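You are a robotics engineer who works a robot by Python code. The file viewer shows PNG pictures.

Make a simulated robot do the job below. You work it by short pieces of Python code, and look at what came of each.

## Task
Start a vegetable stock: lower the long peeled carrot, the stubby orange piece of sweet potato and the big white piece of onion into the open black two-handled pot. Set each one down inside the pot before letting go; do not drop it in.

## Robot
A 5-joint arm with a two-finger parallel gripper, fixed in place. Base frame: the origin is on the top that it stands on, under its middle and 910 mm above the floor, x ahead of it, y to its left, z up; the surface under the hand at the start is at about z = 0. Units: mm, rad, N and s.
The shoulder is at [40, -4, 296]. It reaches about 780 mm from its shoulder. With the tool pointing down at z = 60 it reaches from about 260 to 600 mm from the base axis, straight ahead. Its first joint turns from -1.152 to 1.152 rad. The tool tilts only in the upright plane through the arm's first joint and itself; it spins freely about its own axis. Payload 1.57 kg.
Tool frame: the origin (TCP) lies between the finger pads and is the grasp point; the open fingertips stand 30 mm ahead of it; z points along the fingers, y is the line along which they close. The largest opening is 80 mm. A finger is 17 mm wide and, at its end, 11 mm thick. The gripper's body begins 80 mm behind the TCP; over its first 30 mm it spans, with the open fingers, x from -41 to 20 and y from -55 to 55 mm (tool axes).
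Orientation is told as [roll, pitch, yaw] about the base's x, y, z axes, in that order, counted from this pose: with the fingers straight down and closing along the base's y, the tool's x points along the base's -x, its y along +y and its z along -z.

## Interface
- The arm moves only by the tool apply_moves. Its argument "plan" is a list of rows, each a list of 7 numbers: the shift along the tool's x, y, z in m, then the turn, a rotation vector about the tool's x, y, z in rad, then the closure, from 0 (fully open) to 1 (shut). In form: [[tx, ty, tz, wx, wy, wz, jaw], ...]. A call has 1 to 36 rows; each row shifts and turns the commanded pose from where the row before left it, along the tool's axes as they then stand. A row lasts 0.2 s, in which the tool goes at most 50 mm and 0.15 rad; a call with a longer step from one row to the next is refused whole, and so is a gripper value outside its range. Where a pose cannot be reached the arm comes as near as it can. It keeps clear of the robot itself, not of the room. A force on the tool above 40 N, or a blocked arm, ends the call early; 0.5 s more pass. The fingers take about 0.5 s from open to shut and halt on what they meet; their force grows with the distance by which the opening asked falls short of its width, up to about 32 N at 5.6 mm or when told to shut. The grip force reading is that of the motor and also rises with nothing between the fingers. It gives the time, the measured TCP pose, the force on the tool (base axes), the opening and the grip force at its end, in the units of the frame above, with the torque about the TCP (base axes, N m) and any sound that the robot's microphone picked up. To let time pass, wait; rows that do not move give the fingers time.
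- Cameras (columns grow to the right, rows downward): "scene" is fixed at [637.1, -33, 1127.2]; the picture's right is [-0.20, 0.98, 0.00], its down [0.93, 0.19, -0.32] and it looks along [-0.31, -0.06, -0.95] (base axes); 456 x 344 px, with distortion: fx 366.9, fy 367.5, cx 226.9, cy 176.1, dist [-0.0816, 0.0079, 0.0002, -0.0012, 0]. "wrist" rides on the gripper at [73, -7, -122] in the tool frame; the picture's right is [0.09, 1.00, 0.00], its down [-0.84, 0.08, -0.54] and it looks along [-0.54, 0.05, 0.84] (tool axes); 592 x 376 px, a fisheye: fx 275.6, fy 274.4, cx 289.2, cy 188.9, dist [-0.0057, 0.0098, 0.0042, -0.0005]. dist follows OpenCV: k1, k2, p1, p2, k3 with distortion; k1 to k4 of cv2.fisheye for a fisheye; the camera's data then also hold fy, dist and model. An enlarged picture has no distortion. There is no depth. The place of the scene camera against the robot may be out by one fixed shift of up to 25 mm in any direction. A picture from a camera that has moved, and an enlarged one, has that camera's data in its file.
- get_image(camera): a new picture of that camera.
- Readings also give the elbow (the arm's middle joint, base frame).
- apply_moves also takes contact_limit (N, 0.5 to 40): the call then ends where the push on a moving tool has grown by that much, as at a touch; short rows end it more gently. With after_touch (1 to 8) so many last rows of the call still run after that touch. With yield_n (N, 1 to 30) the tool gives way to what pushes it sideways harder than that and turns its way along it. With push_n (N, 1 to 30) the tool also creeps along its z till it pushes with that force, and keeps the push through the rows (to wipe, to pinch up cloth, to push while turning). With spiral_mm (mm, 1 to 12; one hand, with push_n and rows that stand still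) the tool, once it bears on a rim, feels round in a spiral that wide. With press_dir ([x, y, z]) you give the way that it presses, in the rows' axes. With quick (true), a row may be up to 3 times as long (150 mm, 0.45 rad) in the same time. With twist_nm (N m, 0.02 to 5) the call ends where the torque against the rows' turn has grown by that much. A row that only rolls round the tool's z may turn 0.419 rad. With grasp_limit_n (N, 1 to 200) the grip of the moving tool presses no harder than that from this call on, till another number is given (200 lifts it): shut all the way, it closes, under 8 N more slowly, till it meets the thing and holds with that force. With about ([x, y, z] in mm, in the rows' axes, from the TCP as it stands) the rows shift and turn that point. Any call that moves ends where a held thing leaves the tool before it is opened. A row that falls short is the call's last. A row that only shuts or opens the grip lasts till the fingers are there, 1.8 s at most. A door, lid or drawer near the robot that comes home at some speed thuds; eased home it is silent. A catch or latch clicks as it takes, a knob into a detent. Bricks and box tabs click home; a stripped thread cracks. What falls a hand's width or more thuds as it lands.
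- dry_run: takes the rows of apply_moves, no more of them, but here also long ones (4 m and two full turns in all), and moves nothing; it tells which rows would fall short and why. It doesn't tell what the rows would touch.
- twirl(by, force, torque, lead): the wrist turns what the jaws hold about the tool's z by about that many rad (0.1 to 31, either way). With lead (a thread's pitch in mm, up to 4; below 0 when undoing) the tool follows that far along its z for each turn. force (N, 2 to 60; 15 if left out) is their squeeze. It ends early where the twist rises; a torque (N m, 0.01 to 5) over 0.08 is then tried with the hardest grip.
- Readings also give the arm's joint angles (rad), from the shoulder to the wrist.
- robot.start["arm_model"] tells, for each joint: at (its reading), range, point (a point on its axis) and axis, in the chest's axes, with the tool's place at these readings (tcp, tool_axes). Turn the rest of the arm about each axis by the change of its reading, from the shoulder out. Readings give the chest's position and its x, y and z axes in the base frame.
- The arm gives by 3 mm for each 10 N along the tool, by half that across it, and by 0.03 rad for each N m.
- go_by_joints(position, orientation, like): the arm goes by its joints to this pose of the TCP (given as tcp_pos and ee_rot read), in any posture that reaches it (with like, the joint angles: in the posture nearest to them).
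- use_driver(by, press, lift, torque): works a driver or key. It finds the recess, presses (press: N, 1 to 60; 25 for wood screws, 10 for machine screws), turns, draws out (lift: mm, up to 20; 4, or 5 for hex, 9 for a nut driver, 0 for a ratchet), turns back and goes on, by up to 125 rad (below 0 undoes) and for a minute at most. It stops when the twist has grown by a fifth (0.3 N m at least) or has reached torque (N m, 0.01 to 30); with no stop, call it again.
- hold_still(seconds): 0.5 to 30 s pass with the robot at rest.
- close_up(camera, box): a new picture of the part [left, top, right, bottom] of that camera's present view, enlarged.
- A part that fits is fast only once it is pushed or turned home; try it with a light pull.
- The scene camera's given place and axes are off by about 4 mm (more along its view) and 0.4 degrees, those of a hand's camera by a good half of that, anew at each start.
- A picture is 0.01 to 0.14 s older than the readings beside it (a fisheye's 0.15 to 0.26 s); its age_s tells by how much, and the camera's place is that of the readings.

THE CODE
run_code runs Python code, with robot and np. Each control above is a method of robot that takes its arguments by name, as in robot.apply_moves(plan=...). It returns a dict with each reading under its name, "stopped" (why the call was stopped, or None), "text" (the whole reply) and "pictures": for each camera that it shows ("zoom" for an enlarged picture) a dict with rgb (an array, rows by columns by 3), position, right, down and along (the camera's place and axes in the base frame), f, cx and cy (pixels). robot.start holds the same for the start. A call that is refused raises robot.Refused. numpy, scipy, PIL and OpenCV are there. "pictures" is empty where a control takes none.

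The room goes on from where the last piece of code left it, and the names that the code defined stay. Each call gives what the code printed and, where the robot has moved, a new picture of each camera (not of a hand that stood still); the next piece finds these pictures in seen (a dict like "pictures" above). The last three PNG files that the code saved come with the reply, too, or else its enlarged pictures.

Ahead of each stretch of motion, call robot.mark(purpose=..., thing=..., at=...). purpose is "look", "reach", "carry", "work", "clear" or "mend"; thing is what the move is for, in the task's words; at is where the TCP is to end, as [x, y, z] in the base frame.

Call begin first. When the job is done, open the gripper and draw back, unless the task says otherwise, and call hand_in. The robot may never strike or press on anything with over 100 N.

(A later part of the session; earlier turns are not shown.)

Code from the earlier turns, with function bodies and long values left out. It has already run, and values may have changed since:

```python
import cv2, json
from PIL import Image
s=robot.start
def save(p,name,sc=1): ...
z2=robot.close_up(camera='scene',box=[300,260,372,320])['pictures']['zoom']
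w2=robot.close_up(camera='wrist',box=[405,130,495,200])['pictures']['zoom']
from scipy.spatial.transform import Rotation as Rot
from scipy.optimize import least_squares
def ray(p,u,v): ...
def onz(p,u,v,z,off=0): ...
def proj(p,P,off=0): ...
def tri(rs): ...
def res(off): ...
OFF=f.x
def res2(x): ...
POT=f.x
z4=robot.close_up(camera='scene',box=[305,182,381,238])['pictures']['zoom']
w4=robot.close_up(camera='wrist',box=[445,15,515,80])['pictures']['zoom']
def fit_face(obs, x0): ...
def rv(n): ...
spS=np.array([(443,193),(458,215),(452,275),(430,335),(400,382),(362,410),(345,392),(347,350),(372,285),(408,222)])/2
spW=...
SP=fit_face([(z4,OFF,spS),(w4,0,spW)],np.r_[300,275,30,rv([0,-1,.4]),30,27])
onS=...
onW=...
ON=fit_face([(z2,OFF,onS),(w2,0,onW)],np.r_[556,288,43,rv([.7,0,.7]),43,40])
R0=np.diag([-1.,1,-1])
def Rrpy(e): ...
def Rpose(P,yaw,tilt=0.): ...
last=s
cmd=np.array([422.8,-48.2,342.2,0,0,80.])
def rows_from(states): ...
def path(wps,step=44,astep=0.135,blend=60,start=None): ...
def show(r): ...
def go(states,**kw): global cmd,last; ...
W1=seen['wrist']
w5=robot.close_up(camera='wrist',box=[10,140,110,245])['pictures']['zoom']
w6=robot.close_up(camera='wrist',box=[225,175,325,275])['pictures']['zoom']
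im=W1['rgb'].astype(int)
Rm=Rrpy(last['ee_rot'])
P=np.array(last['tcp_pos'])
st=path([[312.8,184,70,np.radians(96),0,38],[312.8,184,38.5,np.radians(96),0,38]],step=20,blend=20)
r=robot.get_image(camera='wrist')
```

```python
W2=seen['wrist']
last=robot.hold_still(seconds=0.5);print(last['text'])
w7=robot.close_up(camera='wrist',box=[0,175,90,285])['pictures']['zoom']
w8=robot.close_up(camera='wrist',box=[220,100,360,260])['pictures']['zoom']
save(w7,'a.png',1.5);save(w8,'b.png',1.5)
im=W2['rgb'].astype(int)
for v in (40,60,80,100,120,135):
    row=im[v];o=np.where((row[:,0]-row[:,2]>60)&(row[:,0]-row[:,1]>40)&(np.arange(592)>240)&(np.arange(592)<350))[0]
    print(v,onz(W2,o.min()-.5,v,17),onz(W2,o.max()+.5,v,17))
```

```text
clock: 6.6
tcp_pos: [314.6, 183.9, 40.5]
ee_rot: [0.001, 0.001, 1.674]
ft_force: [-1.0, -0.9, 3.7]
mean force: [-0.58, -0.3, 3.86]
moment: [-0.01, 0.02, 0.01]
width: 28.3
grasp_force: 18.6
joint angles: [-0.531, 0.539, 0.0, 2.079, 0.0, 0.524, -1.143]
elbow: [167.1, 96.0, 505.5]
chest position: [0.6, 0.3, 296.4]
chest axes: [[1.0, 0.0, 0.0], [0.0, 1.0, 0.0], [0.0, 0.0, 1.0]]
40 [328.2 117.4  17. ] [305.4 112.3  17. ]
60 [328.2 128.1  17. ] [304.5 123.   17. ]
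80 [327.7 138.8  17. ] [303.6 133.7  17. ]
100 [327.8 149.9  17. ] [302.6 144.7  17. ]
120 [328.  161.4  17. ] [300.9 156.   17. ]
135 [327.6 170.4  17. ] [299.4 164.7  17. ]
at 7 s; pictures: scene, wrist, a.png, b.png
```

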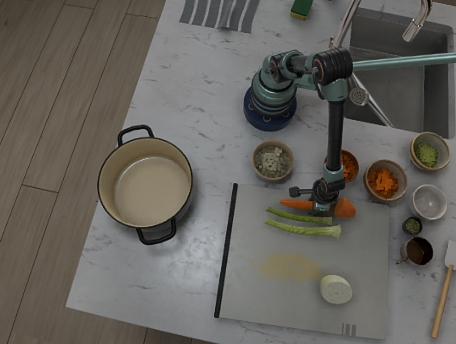

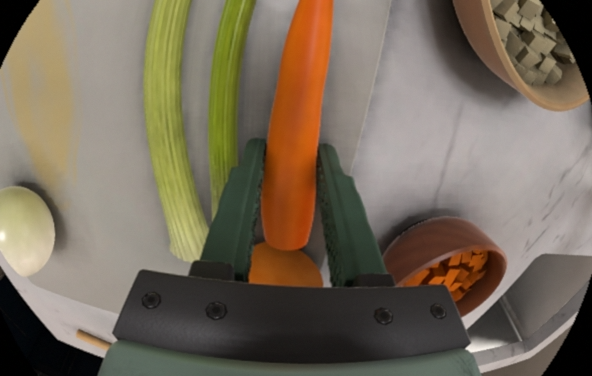

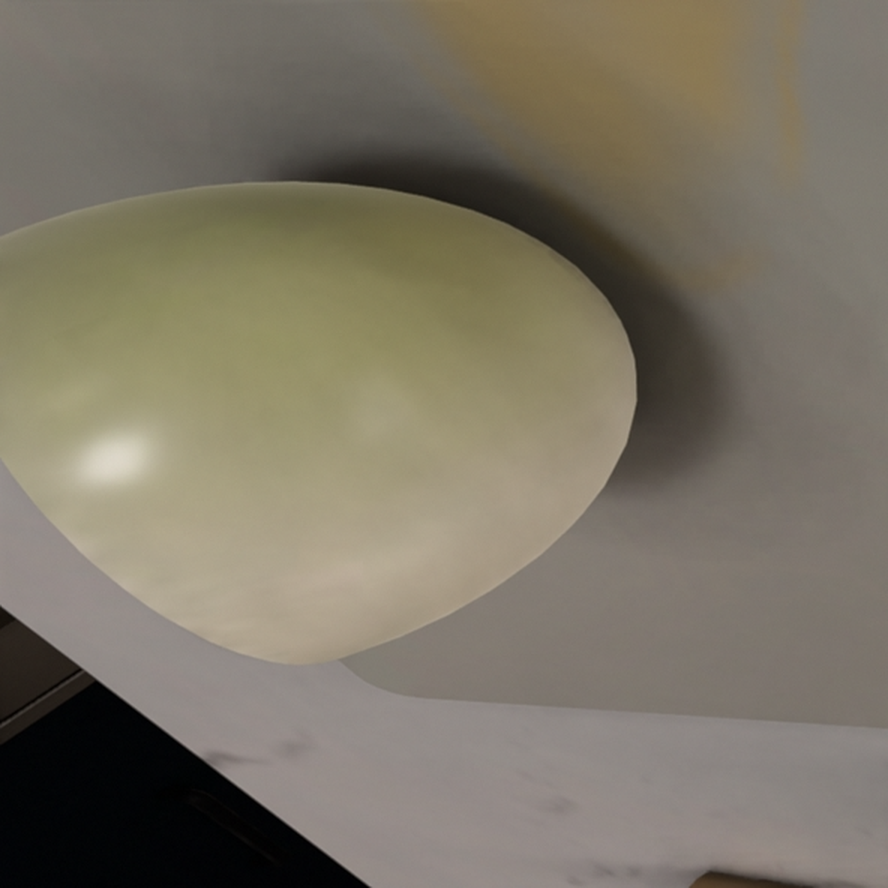

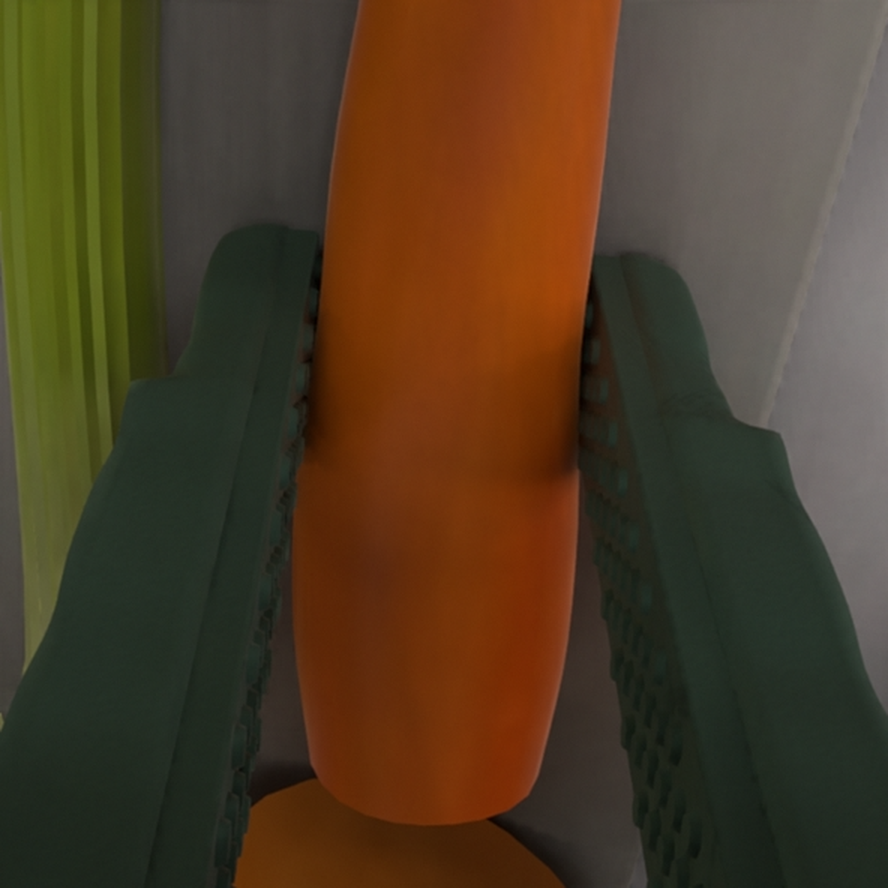

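```python
cmd[:3]=[314.2,184,38.6]
pc=POT[:2]+[1,0];rh=pc/np.linalg.norm(pc);th=np.array([-rh[1],rh[0]]);paz=np.arctan2(pc[1],pc[0])
def potxy(r,t): return pc+r*rh+t*th
p=potxy(-46,15);yw=paz+np.pi/2
st=path([[314.2,180,215,np.radians(96),0,0],[*p,215,yw,0,0],[*p,110,yw,0,0]],blend=90)
print(len(st)-1,robot.dry_run(plan=rows_from(st))['text']);print(st[:,:3])
robot.mark(purpose='carry',thing='long peeled carrot',at=[float(p[0]),float(p[1]),44])
go(st)
```

```text
18 every row is in reach
[[ 314.2  184.    38.6]
 [ 314.2  183.7   52.6]
 [ 314.2  183.    80.6]
 [ 314.2  182.1  122.6]
 [ 314.5  176.   163.9]
 [ 315.8  152.3  197.8]
 [ 317.9  113.8  213.2]
 [ 320.2   71.9  215. ]
 [ 322.6   30.   215. ]
 [ 324.9  -12.   215. ]
 [ 327.3  -53.9  215. ]
 [ 329.6  -95.8  215. ]
 [ 332.  -137.8  215. ]
 [ 334.3 -179.7  215. ]
 [ 336.6 -221.3  210.9]
 [ 338.7 -257.8  191.6]
 [ 339.2 -267.8  152. ]
 [ 339.2 -267.8  124. ]
 [ 339.2 -267.8  110. ]]
clock: 10.7
tcp_pos: [341.2, -267.8, 110.5]
ee_rot: [0.0, -0.001, 0.865]
ft_force: [0.5, 0.1, -0.4]
moment: [-0.01, -0.01, 0.01]
width: 28.3
grasp_force: 19.1
joint angles: [0.665, 0.525, 0.0, 1.766, 0.0, 0.848, -1.531]
elbow: [149.2, -117.3, 510.9]
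joints allow a turn about the tool's z of: [4.538, -1.396]
chest position: [0.6, 0.3, 296.4]
chest axes: [[1.0, 0.0, 0.0], [0.0, 1.0, 0.0], [0.0, 0.0, 1.0]]
at 11 s; pictures: scene, wrist
```

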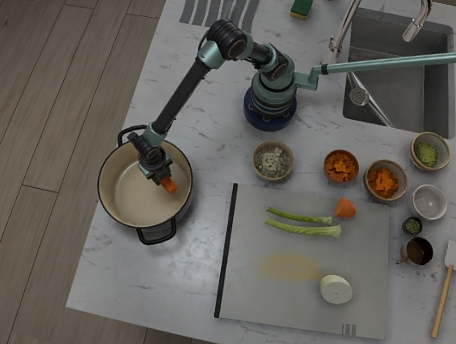

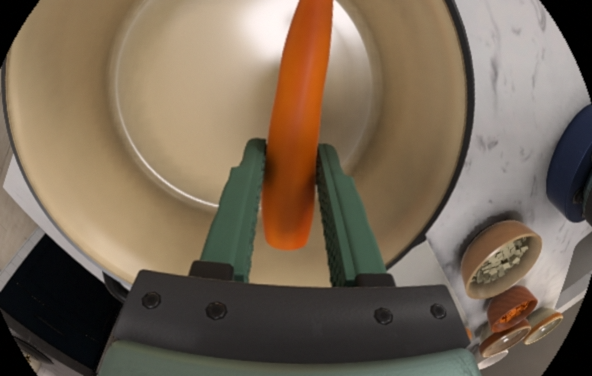

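```python
W3=seen['wrist']
def overlay(p,curves,name,sc=2,off=0):
    im=cv2.resize(p['rgb'],None,fx=sc,fy=sc,interpolation=cv2.INTER_CUBIC).copy()
    for C,col in curves:
        for u,v in proj(p,C,off):
            if abs(u)<5000 and abs(v)<5000: cv2.circle(im,(int((u+.5)*sc),int((v+.5)*sc)),1,col,-1)
    Image.fromarray(im).save(name)
t=np.linspace(0,2*np.pi,150)
circ=lambda r,z:np.c_[pc[0]+r*np.cos(t),pc[1]+r*np.sin(t),z+0*t]
overlay(W3,[(circ(134.7,119.5),(255,0,0)),(circ(110,6),(0,0,255))],'a.png')
save(robot.close_up(camera='scene',box=[80,115,220,255])['pictures']['zoom'],'b.png',2)
```

```text
at 11 s; pictures: a.png, b.png
```

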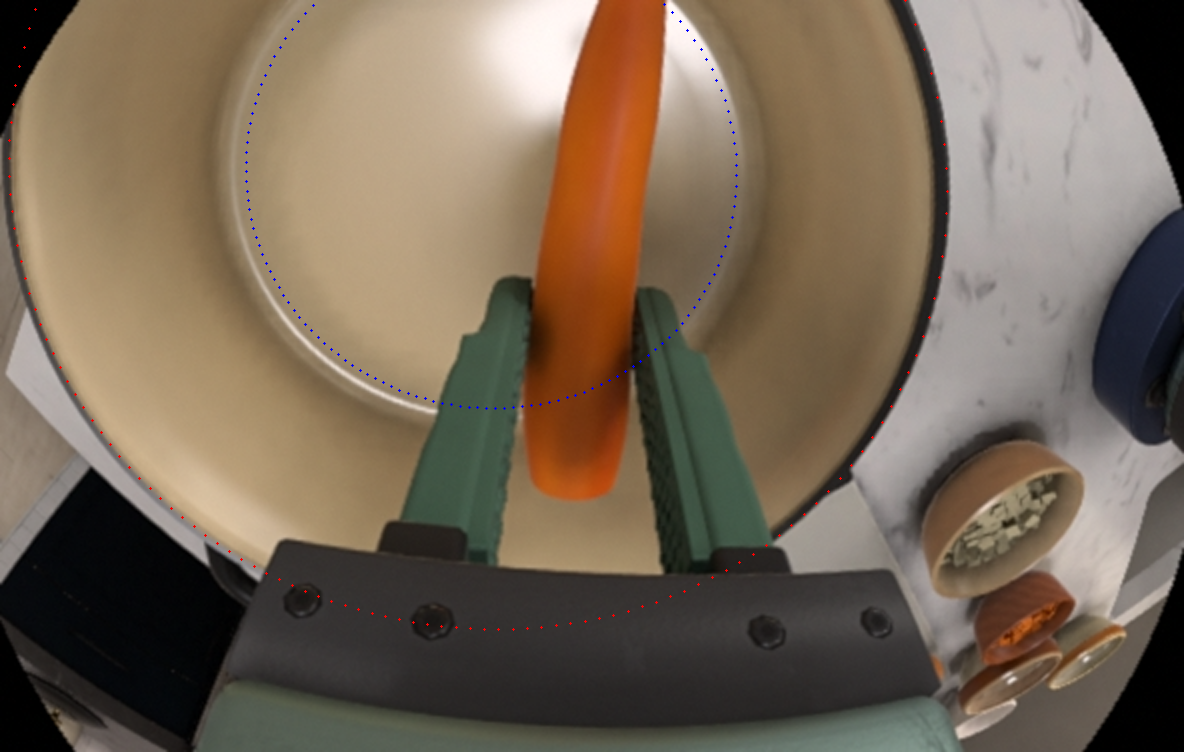

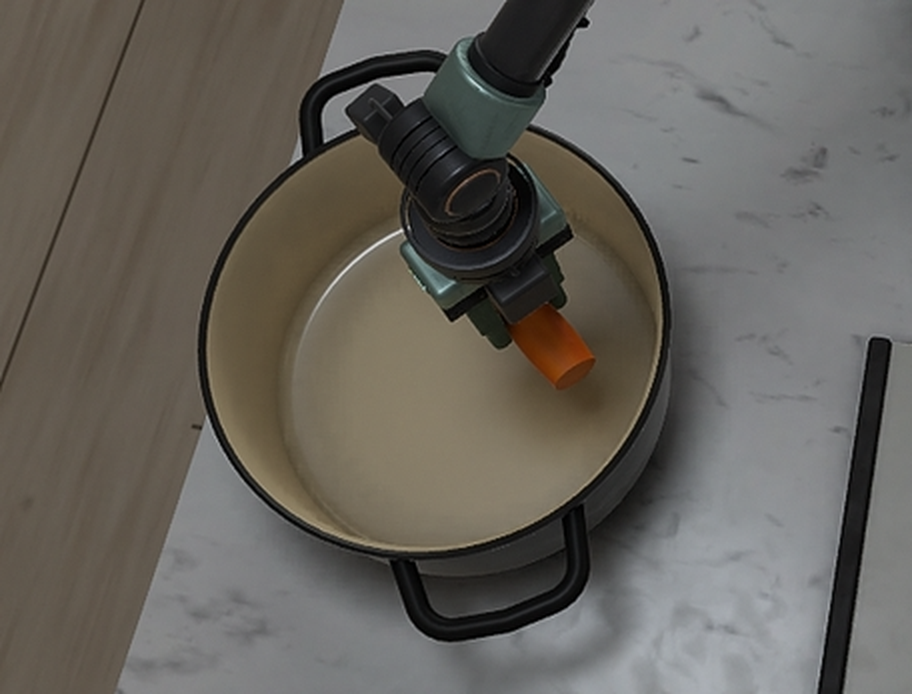

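```python
cmd[:3]=[340.5,-267.8,110.2]
p=potxy(-49,15)
go(path([[*p,58,yw,0,0]],step=28))
def touch(dz,lim=3,n=None):
    global cmd,last
    n=n or int(np.ceil(dz/4))
    st=np.array([cmd+np.r_[0,0,-dz*i/n,0,0,0] for i in range(n+1)])
    r=go(st,contact_limit=lim)
    if r['stopped']: cmd[:3]=r['tcp_pos']
    return r
touch(24)
```

```text
clock: 11.9
tcp_pos: [336.3, -265.2, 59.6]
ee_rot: [0.0, -0.001, 0.865]
ft_force: [0.6, -0.9, -0.7]
moment: [0.01, -0.01, -0.01]
width: 28.3
grasp_force: 18.8
joint angles: [0.668, 0.642, 0.0, 1.792, 0.0, 0.705, -1.534]
elbow: [166.9, -130.0, 491.4]
joints allow a turn about the tool's z of: [4.538, -1.396]
chest position: [0.6, 0.3, 296.4]
chest axes: [[1.0, 0.0, 0.0], [0.0, 1.0, 0.0], [0.0, 0.0, 1.0]]
clock: 13.5
tcp_pos: [336.5, -265.5, 36.2]
ee_rot: [0.0, -0.001, 0.865]
ft_force: [-0.6, 0.1, 1.2]
moment: [0.03, 0.02, -0.04]
width: 28.3
grasp_force: 19.0
joint angles: [0.668, 0.707, 0.0, 1.784, 0.0, 0.649, -1.534]
elbow: [176.1, -138.4, 474.0]
joints allow a turn about the tool's z of: [4.538, -1.396]
chest position: [0.6, 0.3, 296.4]
chest axes: [[1.0, 0.0, 0.0], [0.0, 1.0, 0.0], [0.0, 0.0, 1.0]]
at 14 s; pictures: scene, wrist
```

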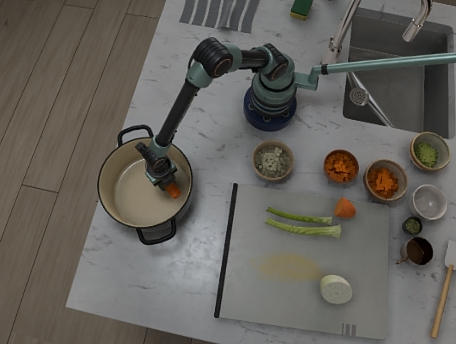

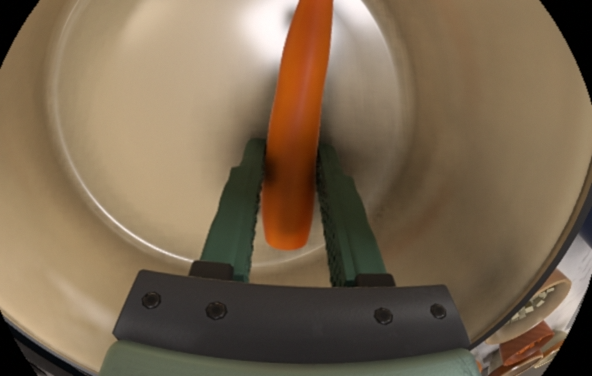

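```python
r=touch(6,lim=2,n=4)
```

```text
clock: 14.4
tcp_pos: [336.5, -265.6, 36.2]
ee_rot: [0.001, -0.001, 0.865]
ft_force: [0.3, 0.0, 0.1]
moment: [0.0, 0.06, -0.01]
width: 28.3
grasp_force: 18.1
joint angles: [0.668, 0.709, 0.0, 1.784, 0.0, 0.651, -1.534]
elbow: [176.1, -138.4, 474.0]
joints allow a turn about the tool's z of: [4.538, -1.396]
chest position: [0.6, 0.3, 296.4]
chest axes: [[1.0, 0.0, 0.0], [0.0, 1.0, 0.0], [0.0, 0.0, 1.0]]
stopped in row 2: the force on the tool changed by as much as was asked; the commanded pose now lies on the row's line, as far along as the tool got
at 14 s; pictures: scene, wrist
```

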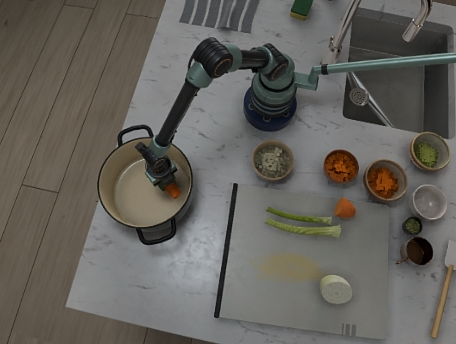

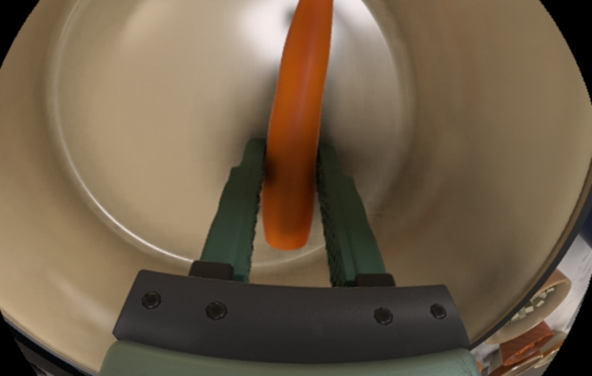

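```python
# stripe corners, two wrist views
for a,b in [((346,703),(298,455)),((405,705),(338,511)),((464,706),(377,564)),((427,705),(353,530)),((368,703),(314,474))]:
    print('stripe',tri([ray(w2,a[0]/1.5,a[1]/1.5),ray(w5,b[0]/1.5,b[1]/1.5)]))
spW6=np.array([(350,158),(425,162),(545,202),(640,268),(700,335),(742,440),(736,495),(690,552),(620,580),(530,588),(385,561),(305,520),(240,462),(185,345),(195,265),(245,197)])/1.5
SP=fit_face([(z4,OFF,spS),(w4,0,spW),(w6,0,spW6)],SP)
def mask(p,poly,sc):
    m=np.zeros(p['rgb'].shape[:2],np.uint8);cv2.fillPoly(m,[np.round(np.array(poly)/sc).astype(np.int32)],1);return m
def carve(views,lo,hi,h=1.5):
    G=np.stack(np.meshgrid(*[np.arange(a,b,h) for a,b in zip(lo,hi)],indexing='ij'),-1).reshape(-1,3)
    for p,off,m in views:
        uv=np.round(proj(p,G,off)).astype(int)
        uv[:,0]=uv[:,0].clip(0,m.shape[1]-1);uv[:,1]=uv[:,1].clip(0,m.shape[0]-1)
        G=G[m[uv[:,1],uv[:,0]]>0]
    return G
V=carve([(z4,OFF,mask(z4,[(443,193),(510,228),(570,288),(600,332),(607,350),(601,383),(573,425),(500,441),(420,433),(360,410),(345,392),(347,350),(372,285),(408,222)],2)),
 (w4,0,mask(w4,[(465,334),(485,336),(525,370),(558,425),(567,480),(555,525),(520,575),(460,616),(400,638),(300,637),(255,626),(225,595),(224,555),(255,495),(320,412),(400,353)],1.5)),
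 (w6,0,mask(w6,[(350,158),(425,162),(545,202),(640,268),(700,335),(742,440),(736,495),(670,592),(560,677),(470,722),(400,738),(330,730),(250,685),(190,615),(166,550),(165,420),(195,265),(245,197)],1.5))],[255,245,5],[345,345,80])
for d in range(0,66,5):
    a=np.array([.22,.975,0]);b=np.array([.975,-.22,0]);q=V[np.abs((V-SP[:3])@a-d)<1]
    if len(q): print(d,((q-SP[:3])@b).min().round(),((q-SP[:3])@b).max().round(),q[:,2].min(),q[:,2].max())
z6=robot.close_up(camera='scene',box=[307,180,383,236])['pictures']['zoom']
save(np.clip(z6['rgb'][60:270,120:340].astype(float)*1.7,0,255).astype(np.uint8),'a.png',4)
```

```text
stripe (array([626.6, 321.9,  15.2]), [np.float64(0.6719180635819372), np.float64(0.6719180635819038)])
stripe (array([625.5, 339.7,  15.3]), [np.float64(0.4000404630280567), np.float64(0.4000404630280985)])
stripe (array([624.2, 357.6,  15.2]), [np.float64(0.28606738223875544), np.float64(0.2860673822386995)])
stripe (array([624.9, 346.1,  15.3]), [np.float64(0.2140813222726162), np.float64(0.2140813222725895)])
stripe (array([625.9, 328.1,  15.2]), [np.float64(0.3041583541772169), np.float64(0.30415835417726683)])
c [299.9 268.1  31.3] ab [28.5 31.9] rms 0.9039805564449118
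[[0.29, -0.2, -0.93], [0.93, -0.16, 0.33], [-0.21, -0.97, 0.14]]
0 -31.0 33.0 5.0 78.5
5 -33.0 31.0 5.0 78.5
10 -36.0 28.0 5.0 78.5
15 -39.0 27.0 5.0 72.5
20 -42.0 26.0 5.0 68.0
25 -41.0 25.0 5.0 63.5
30 -39.0 23.0 5.0 59.0
35 -37.0 21.0 5.0 54.5
40 -35.0 20.0 5.0 48.5
45 -32.0 16.0 5.0 42.5
50 -28.0 12.0 5.0 36.5
55 -25.0 6.0 5.0 32.0
60 -20.0 -7.0 5.0 9.5
at 14 s; pictures: a.png
```

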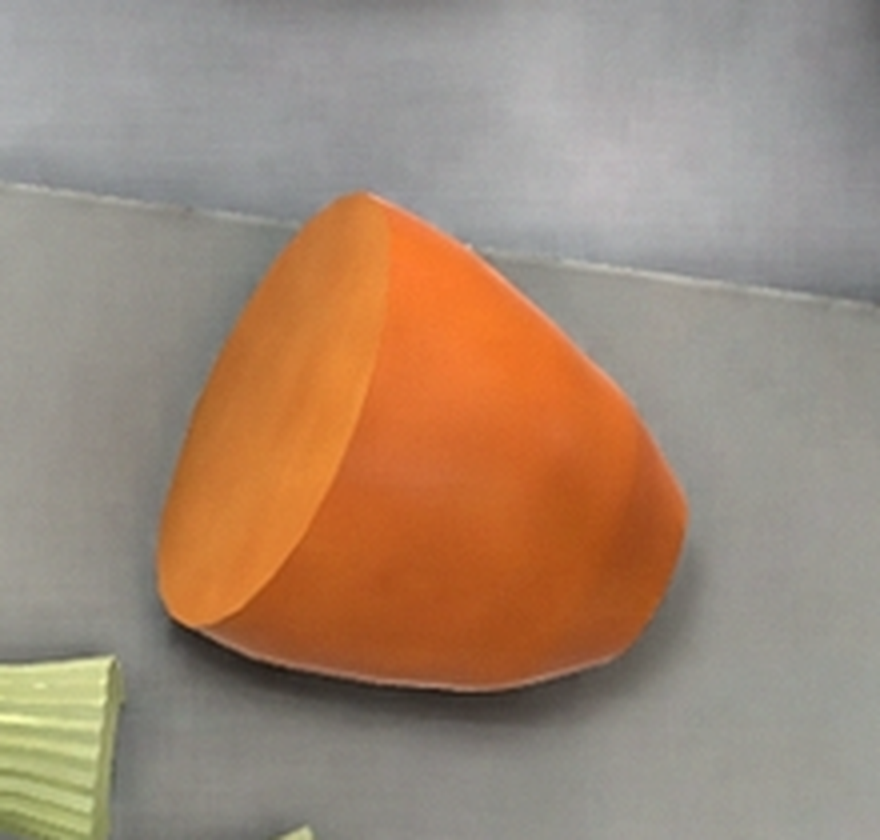

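```python
robot.mark(purpose='clear',thing='long peeled carrot',at=[336.5,-265.6,170])
last=robot.apply_moves(plan=[[0,0,0,0,0,0,1-44/80]]);cmd[5]=44;print(last['width'],last['ft_force'],last['text'][-120:])
ys=np.radians(-12.7)
st=path([[336.5,-265.6,215,yw,0,44],[304,295,215,ys,0,80],[304,295,112,ys,0,80]],blend=70)
print(len(st)-1,robot.dry_run(plan=rows_from(st))['text']);print(st[:8,:3])
robot.mark(purpose='reach',thing='stubby orange piece of sweet potato',at=[304,295,43])
r=go(st)
```

```text
43.5 [-0.5, -0.1, -0.2]  z of: [4.538, -1.396]
chest position: [0.6, 0.3, 296.4]
chest axes: [[1.0, 0.0, 0.0], [0.0, 1.0, 0.0], [0.0, 0.0, 1.0]]
21 every row is in reach
[[ 336.5 -265.6   36.2]
 [ 336.5 -265.6   50.1]
 [ 336.5 -265.6   78. ]
 [ 336.5 -265.6  119.8]
 [ 336.4 -264.5  161.6]
 [ 335.4 -246.9  198.7]
 [ 333.2 -209.   214.3]
 [ 330.8 -167.3  215. ]]
clock: 19.5
tcp_pos: [304.9, 296.6, 111.0]
ee_rot: [-0.005, 0.002, -0.223]
ft_force: [0.2, -0.8, -0.7]
moment: [-0.02, -0.01, -0.01]
width: 80.3
grasp_force: 0.0
joint angles: [-0.771, 0.503, 0.0, 1.801, 0.0, 0.841, 0.993]
elbow: [133.7, 130.0, 511.8]
joints allow a turn about the tool's z of: [1.92, -4.014]
chest position: [0.6, 0.3, 296.4]
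chest axes: [[1.0, 0.0, 0.0], [0.0, 1.0, 0.0], [0.0, 0.0, 1.0]]
at 20 s; pictures: scene, wrist
```

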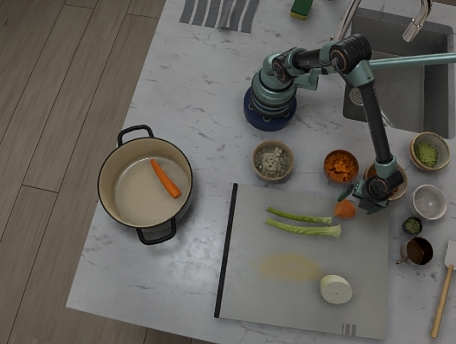

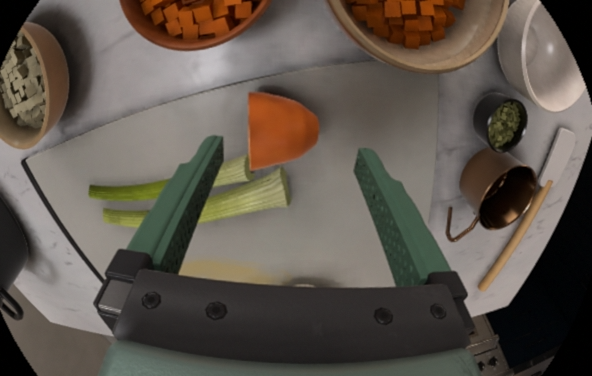

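```python
W4=seen['wrist']
w9=robot.close_up(camera='wrist',box=[215,75,355,215])['pictures']['zoom']
save(w9,'a.png',1.5)
def ell(x):
    R=Rot.from_rotvec(x[3:6]).as_matrix();return x[:3]+np.outer(np.cos(t)*x[6],R[:,0])+np.outer(np.sin(t)*x[7],R[:,1])
def fingers(P,R,w,zs=(30,20,10)):
    return np.array([np.array(P)+R@[x,sg*y,z] for sg in(-1,1) for z in zs for x in np.linspace(-8.5,8.5,8) for y in (w/2,w/2+11)])
overlay(w9,[(ell(SP),(0,255,255)),(fingers([304.9,296.6,43],Rpose([1,1],ys),60),(255,255,255))],'b.png',1.5)
```

```text
at 20 s; pictures: a.png, b.png
```

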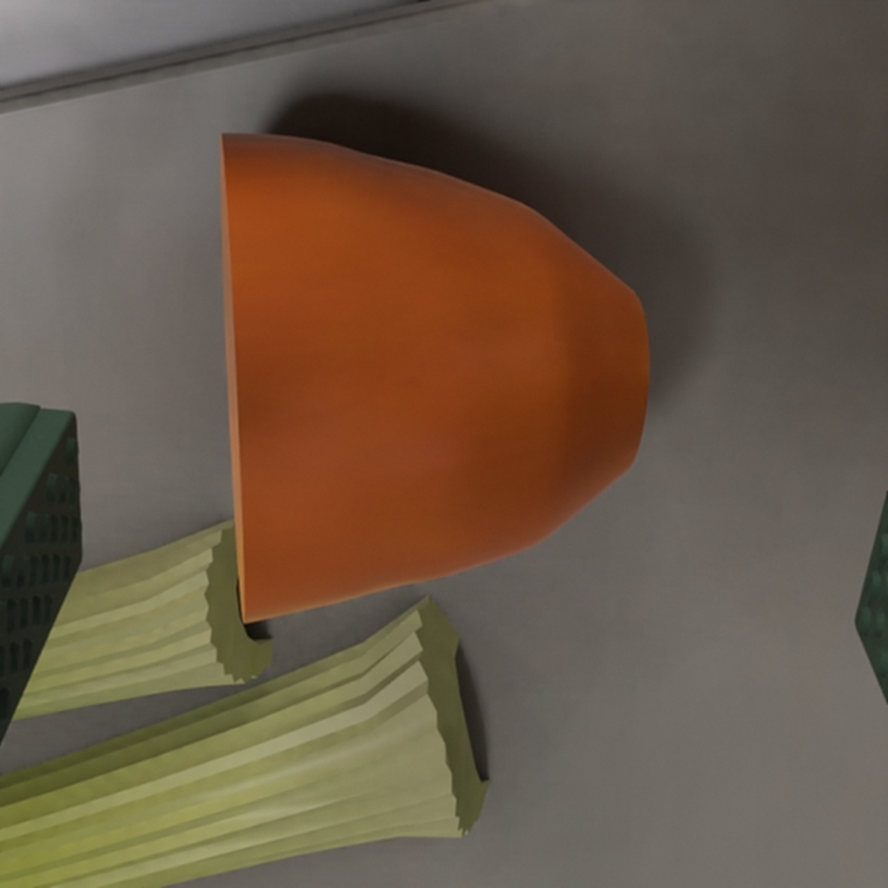

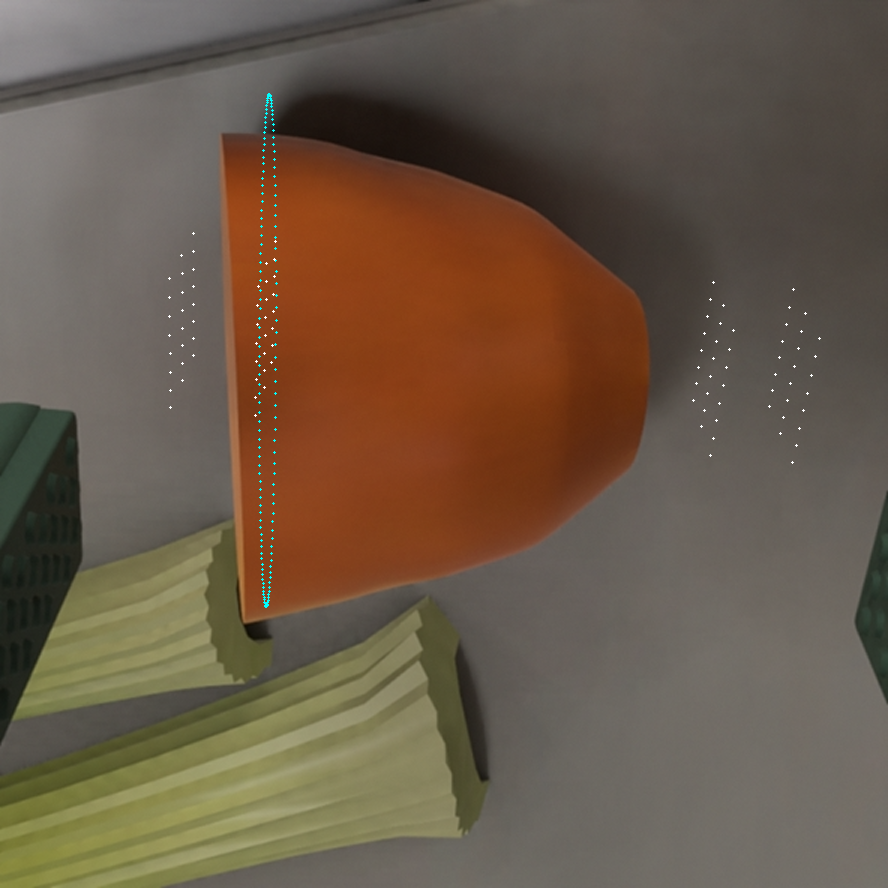

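```python
for z in (3,6,9,12):
    print(z,onz(w9,100/1.5,85/1.5,z),onz(w9,400/1.5,21/1.5,z),onz(w8,800/1.5,255/1.5,z),onz(w8,850/1.5,5/1.5,z),onz(w6,800/1.5,130/1.5,z),onz(w4,200/1.5,321/1.5,z))
cmd[:3]=[304.7,296.2,110.8]
go(path([[306.3,291.5,85,ys,0,76],[306.3,291.5,42.5,ys,0,76]],step=20,blend=20))
last=robot.apply_moves(plan=[[0,0,0,0,0,0,1.0]],grasp_limit_n=20);cmd[5]=0;print(last['text'])
```

```text
3 [269.2 248.4   3. ] [266.5 289.6   3. ] [272.4 170.9   3. ] [276.5 142.8   3. ] [267.2 249.6   3. ] [267.1 230.2   3. ]
6 [268.7 249.1   6. ] [266.1 289.8   6. ] [273.4 169.8   6. ] [277.4 142.2   6. ] [268.  247.8   6. ] [267.7 228.3   6. ]
9 [268.2 249.8   9. ] [265.6 290.    9. ] [274.5 168.7   9. ] [278.4 141.6   9. ] [268.7 245.9   9. ] [268.2 226.5   9. ]
12 [267.7 250.6  12. ] [265.2 290.2  12. ] [275.5 167.6  12. ] [279.4 141.   12. ] [269.4 244.1  12. ] [268.7 224.6  12. ]
clock: 21.0
tcp_pos: [305.8, 290.7, 42.7]
ee_rot: [-0.005, 0.002, -0.223]
ft_force: [0.3, 0.3, -0.4]
moment: [0.02, 0.01, 0.01]
width: 76.2
grasp_force: 0.0
joint angles: [-0.761, 0.672, 0.0, 1.812, 0.0, 0.661, 0.983]
elbow: [160.3, 151.0, 485.7]
joints allow a turn about the tool's z of: [1.92, -3.84]
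chest position: [0.6, 0.3, 296.4]
chest axes: [[1.0, 0.0, 0.0], [0.0, 1.0, 0.0], [0.0, 0.0, 1.0]]
clock: 22.4
tcp_pos: [306.0, 290.5, 43.0]
ee_rot: [-0.005, 0.002, -0.223]
ft_force: [0.5, -0.9, -0.1]
mean force: [0.0, 0.02, 0.01]
moment: [-0.01, -0.02, -0.02]
width: 54.4
grasp_force: 17.2
joint angles: [-0.761, 0.672, 0.0, 1.812, 0.0, 0.661, 0.981]
elbow: [160.3, 151.0, 485.7]
joints allow a turn about the tool's z of: [1.92, -3.84]
chest position: [0.6, 0.3, 296.4]
chest axes: [[1.0, 0.0, 0.0], [0.0, 1.0, 0.0], [0.0, 0.0, 1.0]]
at 22 s; pictures: scene, wrist
```

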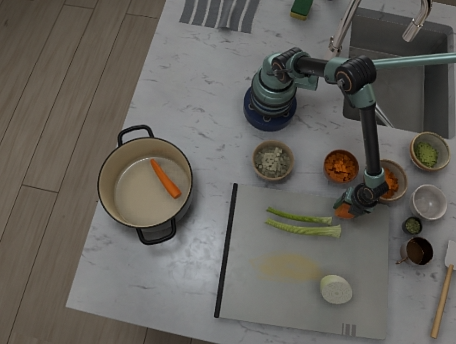

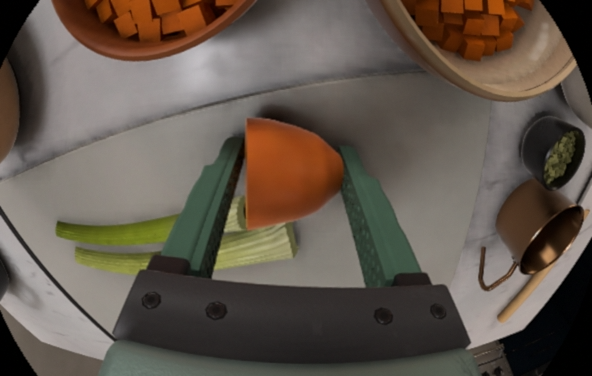

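```python
W5=seen['wrist']
cmd[:3]=[306,290.8,42.5]
p=potxy(30,-57);yw2=np.radians(-103)
st=path([[306,290.8,215,ys,0,0],[400,-40,215,(ys+yw2)/2,0,0],[*p,215,yw2,0,0],[*p,56,yw2,0,0]],blend=85)
print(len(st)-1,robot.dry_run(plan=rows_from(st))['text']);print(st[-9:,:3])
robot.mark(purpose='carry',thing='stubby orange piece of sweet potato',at=[float(p[0]),float(p[1]),40])
r=go(st)
```

```text
24 every row is in reach
[[ 376.1 -201.   215. ]
 [ 369.8 -243.5  215. ]
 [ 363.4 -286.   215. ]
 [ 357.2 -327.9  208.9]
 [ 352.4 -360.6  182.9]
 [ 350.7 -371.7  141.9]
 [ 350.7 -371.9   99. ]
 [ 350.7 -371.9   70.3]
 [ 350.7 -371.9   56. ]]
clock: 27.7
tcp_pos: [348.2, -371.4, 56.7]
ee_rot: [-0.003, 0.002, -1.798]
ft_force: [0.2, 0.0, -1.5]
moment: [-0.03, -0.04, -0.03]
width: 51.4
grasp_force: 18.6
joint angles: [0.819, 0.897, 0.0, 1.33, 0.0, 0.918, 0.979]
elbow: [176.6, -186.4, 438.2]
joints allow a turn about the tool's z of: [1.92, -3.84]
chest position: [0.6, 0.3, 296.4]
chest axes: [[1.0, 0.0, 0.0], [0.0, 1.0, 0.0], [0.0, 0.0, 1.0]]
at 28 s; pictures: scene, wrist
```

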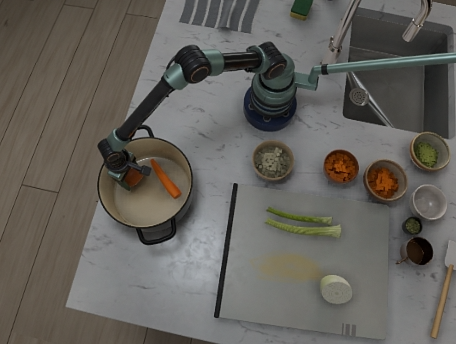

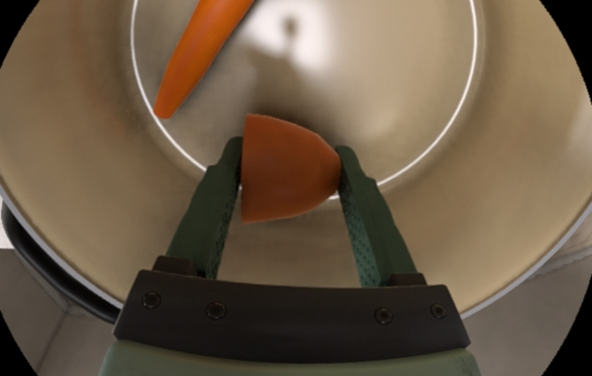

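```python
r=touch(24,lim=3)
```

```text
clock: 29.2
tcp_pos: [348.7, -372.0, 43.6]
ee_rot: [-0.003, 0.003, -1.798]
ft_force: [-1.0, 0.6, 1.3]
moment: [-0.01, 0.03, -0.02]
width: 51.4
grasp_force: 18.4
joint angles: [0.817, 0.934, 0.0, 1.319, 0.0, 0.894, 0.981]
elbow: [183.5, -188.4, 428.8]
joints allow a turn about the tool's z of: [1.92, -3.84]
chest position: [0.6, 0.3, 296.4]
chest axes: [[1.0, 0.0, 0.0], [0.0, 1.0, 0.0], [0.0, 0.0, 1.0]]
stopped in row 5: the force on the tool changed by as much as was asked; the commanded pose now lies on the row's line, as far along as the tool got
at 29 s; pictures: scene, wrist
```

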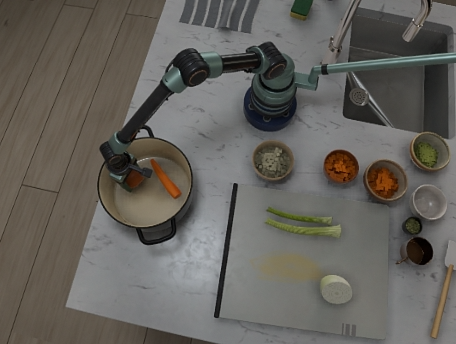

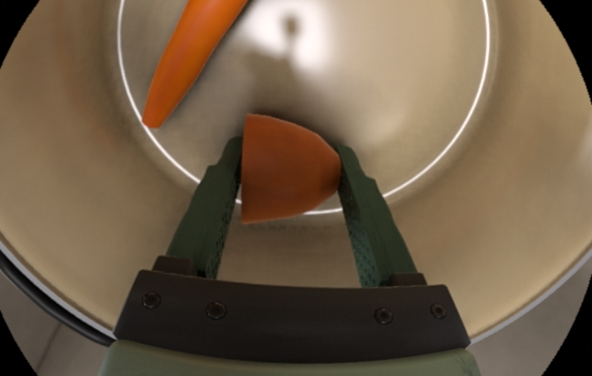

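```python
import time
ims=[];zs=[]
for i in range(8):
    r=robot.close_up(camera='scene',box=[300,260,372,320]);zs.append(r['pictures']['zoom']);ims.append(zs[-1]['rgb'][50:290,110:350])
ims=[z2['rgb'][50:290,110:350]]+ims
save(np.vstack([np.hstack(ims[i:i+3]) for i in (0,3,6)]),'a.png',1.4)
print(r.keys())
```

```text
dict_keys(['stopped', 'text', '5.49 times; it has an f, cx and cy of its own', 'pictures'])
at 29 s; pictures: a.png
```

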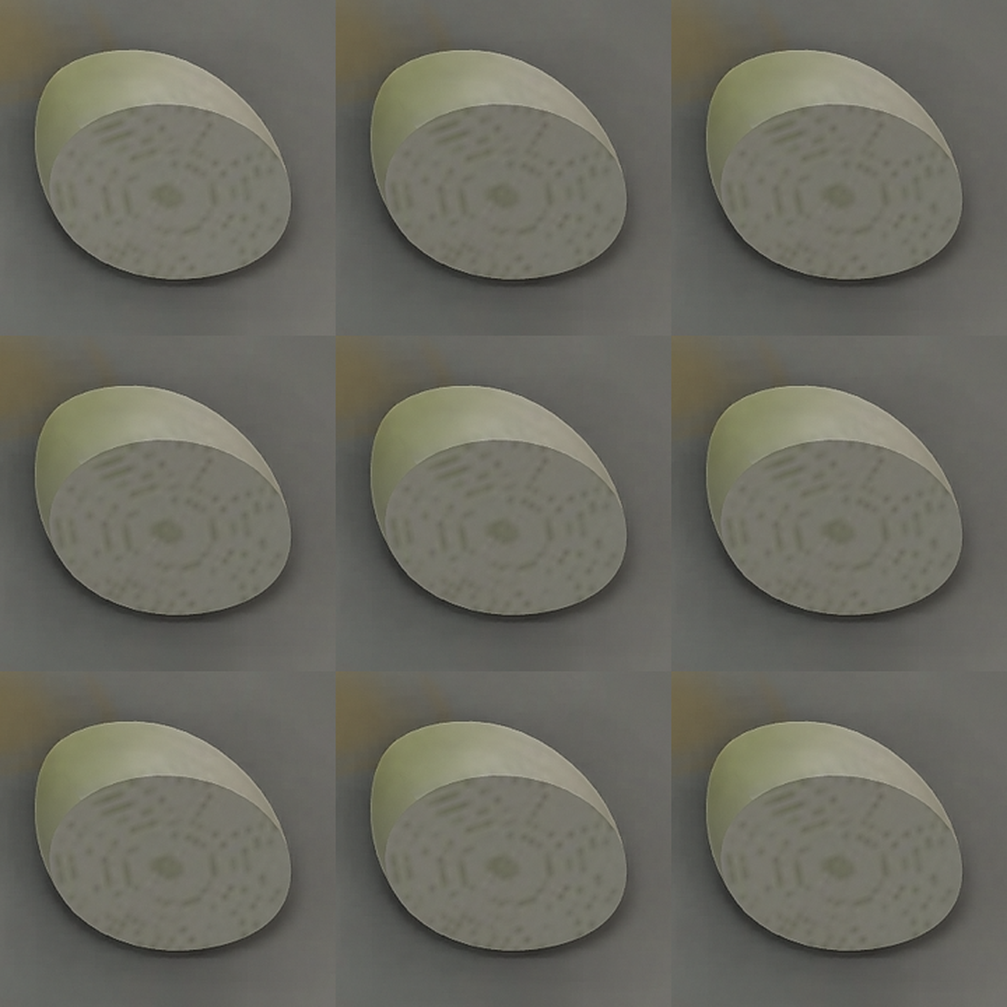

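```python
silZ=np.array([(135,145),(139,120),(150,103),(170,90),(195,86),(222,88),(250,97),(275,114),(295,135),(310,160),(318,190),(305,226),(275,245),(240,250),(195,241),(160,215),(140,178)])
silW2=np.array([(232,560),(217,520),(218,475),(240,420),(280,380),(335,355),(400,347),(460,357),(520,387),(565,435),(592,485),(595,512),(560,536),(480,561),(400,575),(320,580),(260,575)])/1.5
silW5=np.array([(266,272),(330,250),(410,237),(480,237),(560,253),(630,287),(685,335),(715,390),(722,440),(708,500),(665,558),(600,603),(505,639),(460,605),(400,530),(335,440),(288,355)])/1.5
silW7=np.array([(0,236),(100,207),(200,188),(300,181),(400,191),(500,221),(570,263),(620,320),(637,385),(626,445),(570,528),(480,595),(380,645),(300,664),(210,638),(120,585),(50,522)])/1.5
aa,bb=np.meshgrid(np.linspace(0,2*np.pi,60,endpoint=False),np.linspace(0,1,20))
def onion_pts(x):
    R=Rot.from_rotvec(x[3:6]).as_matrix();a,b,c,p0,sx,sy=x[6:12]
    ph=p0+(np.pi/2-p0)*bb;d=(np.sin(ph)-np.sin(p0))/(1-np.sin(p0));rr=np.cos(ph)/np.cos(p0)
    L=np.stack([a*rr*np.cos(aa)+sx*d,b*rr*np.sin(aa)+sy*d,-c*d],-1).reshape(-1,3)
    return x[:3]+L@R.T
from scipy.spatial import ConvexHull
def hd(uv,pts):
    e=ConvexHull(uv).equations;return (pts@e[:,:2].T+e[:,2]).max(1)
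OV=[(z2,OFF,silZ,onS),(w2,np.zeros(3),silW2,onW),(w5,np.zeros(3),silW5,None),(w7,np.zeros(3),silW7,None)]
def fit_onion(OV,x0,wts=None):
    def r(x):
        P=onion_pts(x);out=[]
        for i,(p,off,sil,face) in enumerate(OV):
            o=x[12+3*i:15+3*i];uv=proj(p,P,off+o);sc=abs((x[:3]-p['position'])@p['along'])/p['f']
            out+=list(hd(uv,sil)*sc)
            if face is not None: out+=list(hd(uv[:60],face)*sc)
            out+=list(o*(0.3 if wts is None else wts[i]))
        return out+[x[10]*.1,x[11]*.1]
    f=least_squares(r,np.r_[x0,np.zeros(3*len(OV))],x_scale=np.r_[1,1,1,.03,.03,.03,1,1,1,.03,1,1,np.ones(3*len(OV))])
    print(f.x[:3],f.x[6:],np.sqrt(np.mean(f.fun**2)),np.round(Rot.from_rotvec(f.x[3:6]).as_matrix().T,2).tolist());return f.x
OX=fit_onion(OV,np.r_[ON,55,0.1,0,0]);OP=onion_pts(OX);print(OP.min(0),OP.max(0))
H=ConvexHull(OP);c0=OP.mean(0);T=OP[H.simplices];vv=np.abs(np.linalg.det(T-c0));COM=((T.sum(1)+c0)/4*vv[:,None]).sum(0)/vv.sum();print('com',COM,H.volume/1000)
for a in range(0,180,10):
    d=np.array([np.cos(np.radians(a)),np.sin(np.radians(a)),0]);q=OP@d;print(a,round(np.ptp(q),1),OP[q.argmin()],OP[q.argmax()])
```

```text
[554.3 285.9  49.6] [38.5 46.1 49.6 -0.2 -0.2 -9.5 -1.7 -1.8 -0.2  1.  -0.2  1.2 -0.5 -0.2
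 -0.6  1.2  2.1 -0.2] 0.332714708580643 [[0.68, -0.44, -0.58], [0.26, 0.89, -0.37], [0.68, 0.1, 0.72]]
[505.8 236.9   4.7] [583.2 330.4  77.8]
com [540.1 280.8  37. ] 207.67877963528693
0 77.4 [505.8 274.8  43.6] [583.2 287.2  22.1]
10 80.2 [506.7 265.3  44. ] [581.9 300.8  21.5]
20 83.9 [508.4 259.5  43.2] [579.5 309.2  22.6]
30 87.8 [511.4 253.   45. ] [576.  316.6  24.9]
40 91.3 [515.9 247.   45.7] [571.5 322.6  28.3]
50 94.2 [518. 245.  44.] [569.  325.1  30.4]
60 95.9 [521.9 242.   45.1] [566.4 327.1  32.6]
70 96.4 [529.1 238.6  43.4] [560.6 329.7  37.7]
80 95.6 [534.3 237.4  43.5] [557.7 330.3  40.4]
90 93.5 [539.9 236.9  43.4] [554.6 330.4  43.3]
100 90.4 [545.7 237.4  43. ] [548.8 329.7  43.6]
110 87.0 [554.5 239.7  45.1] [542.9 328.1  44.1]
120 83.7 [560.2 242.4  44.6] [534.4 324.1  42.1]
130 80.9 [568.4 248.   41.3] [526.3 318.3  45.3]
140 78.5 [571.  250.7  38.5] [519.6 311.4  42.6]
150 76.5 [575.5 257.1  33.4] [513.9 303.3  44.4]
160 75.5 [579.1 264.8  28.9] [509.7 294.6  45.2]
170 75.7 [582.5 277.9  24. ] [506.4 282.5  45.7]
at 29 s; pictures: none, as the robot has not moved
```

```python
yo=np.radians(72);to=np.radians(6)
def grasp_geom(OP,yo,to,z=40):
    P=np.r_[545,280,z]
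    for i in range(3):
        R=Rpose(P,yo,to);L=(OP-P)@R
        A=L[L[:,1]<L[:,1].min()+.4].mean(0);B=L[L[:,1]>L[:,1].max()-.4].mean(0)
        P=P+R@[(A[0]+B[0])/2,(A[1]+B[1])/2,0];P=P+R[:,2]*(z-P[2])/R[2,2]
    print('P',P,'A',A,'B',B,'w',np.ptp(L[:,1]).round(1),'com',(COM-P)@R)
    return P,R
for a in (60,66,78): grasp_geom(OP,np.radians(a),to,43)
PG,RG=grasp_geom(OP,yo,to,43)
PH=PG-RG[:,2]*70
st=path([[348.7,-372,220,yw2,0,66],[PH[0]-20,PH[1]-15,220,yo,to,80],[*PH,yo,to,80]],blend=70,start=np.r_[cmd[:5],66])
print(len(st)-1,robot.dry_run(plan=rows_from(np.vstack([st,[*PG,yo,to,80]])))['text'])
```

```text
P [544.1 279.7  43. ] A [  4.7 -37.8  11.4] B [-4.7 37.8  0.3] w 75.8 com [1.5 4.4 5.6]
P [543.5 278.4  43. ] A [  3.3 -37.3  14.1] B [-3.3 37.3 -1. ] w 74.8 com [-0.3  4.4  5.8]
P [543.2 277.7  43. ] A [ -0.4 -36.8  19.8] B [ 0.4 36.8 -1. ] w 73.9 com [-2.   4.2  5.8]
P [543.3 277.9  43. ] A [  2.5 -37.   16.6] B [-2.5 37.  -1.3] w 74.2 com [-1.3  4.3  5.8]
30 every row is in reach
at 29 s; pictures: scene, wrist
```

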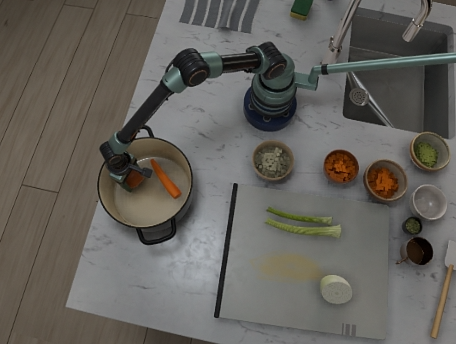

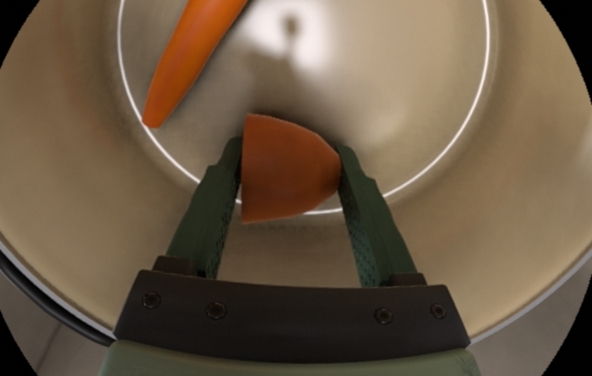

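```python
yo=np.radians(74);PG,RG=grasp_geom(OP,yo,to,43);PH=PG-RG[:,2]*62
robot.mark(purpose='clear',thing='stubby orange piece of sweet potato',at=[348.7,-372,170])
last=robot.apply_moves(plan=[[0,0,0,0,0,0,1-68/80]]);cmd[5]=68;print(last['width'],last['ft_force'],last['text'][-100:])
cmd[:3]=[349.3,-372,43]
st=path([[349.3,-372,225,yw2,0,68],[PH[0]-14,PH[1]-8,225,yo,to,80],[*PH,yo,to,80]],blend=70)
print(len(st)-1,robot.dry_run(plan=rows_from(st))['text'])
robot.mark(purpose='reach',thing='big white piece of onion',at=[float(v) for v in PG])
r=go(st);print(cmd,Rot.from_matrix(Rpose(cmd,yo,to)@R0).as_euler('xyz').round(3).tolist())
```

```text
P [543.3 278.   43. ] A [  1.7 -36.8  17.7] B [-1.7 36.8 -0.7] w 74.0 com [-1.4  4.3  5.8]
68.1 [-0.6, -1.0, 0.1] 4]
chest position: [0.6, 0.3, 296.4]
chest axes: [[1.0, 0.0, 0.0], [0.0, 1.0, 0.0], [0.0, 0.0, 1.0]]
31 every row is in reach
clock: 36.5
tcp_pos: [538.1, 272.4, 104.2]
ee_rot: [-0.076, -0.07, 1.292]
ft_force: [0.4, -0.7, 0.0]
moment: [-0.02, 0.01, -0.01]
width: 80.0
grasp_force: 0.0
joint angles: [-0.469, 1.143, 0.0, 0.714, 0.0, 1.182, -0.819]
elbow: [252.0, 128.5, 381.4]
joints allow a turn about the tool's z of: [3.84, -2.094]
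chest position: [0.6, 0.3, 296.4]
chest axes: [[1.0, 0.0, 0.0], [0.0, 1.0, 0.0], [0.0, 0.0, 1.0]]
[537.5 275.1 104.7   1.3   0.1  80. ] [-0.077, -0.071, 1.294]
at 36 s; pictures: scene, wrist
```

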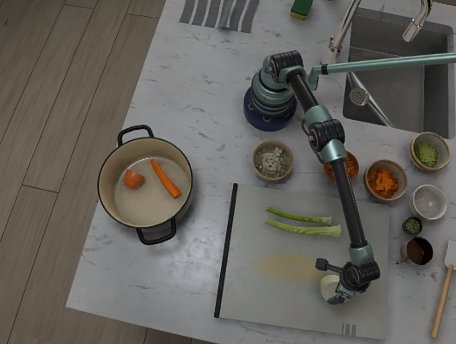

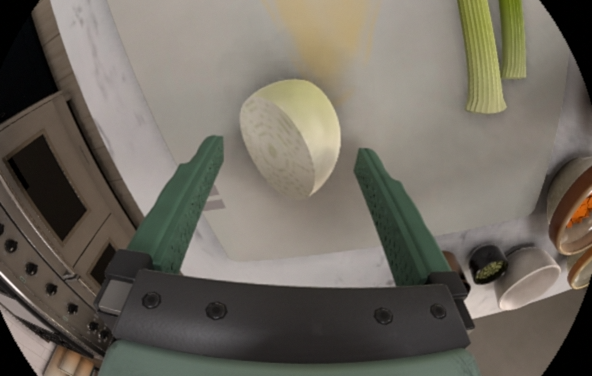

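```python
W6=seen['wrist']
w10=robot.close_up(camera='wrist',box=[200,55,380,225])['pictures']['zoom']
save(w10,'a.png',1.5)
Pm=np.array(last['tcp_pos']);Rm=Rrpy(last['ee_rot'])
overlay(w10,[(OP[:60],(0,255,255)),(OP[ConvexHull(proj(w10,OP)).vertices],(255,0,0)),(fingers(Pm,Rm,80),(255,255,255))],'b.png',1.5)
```

```text
at 36 s; pictures: a.png, b.png
```

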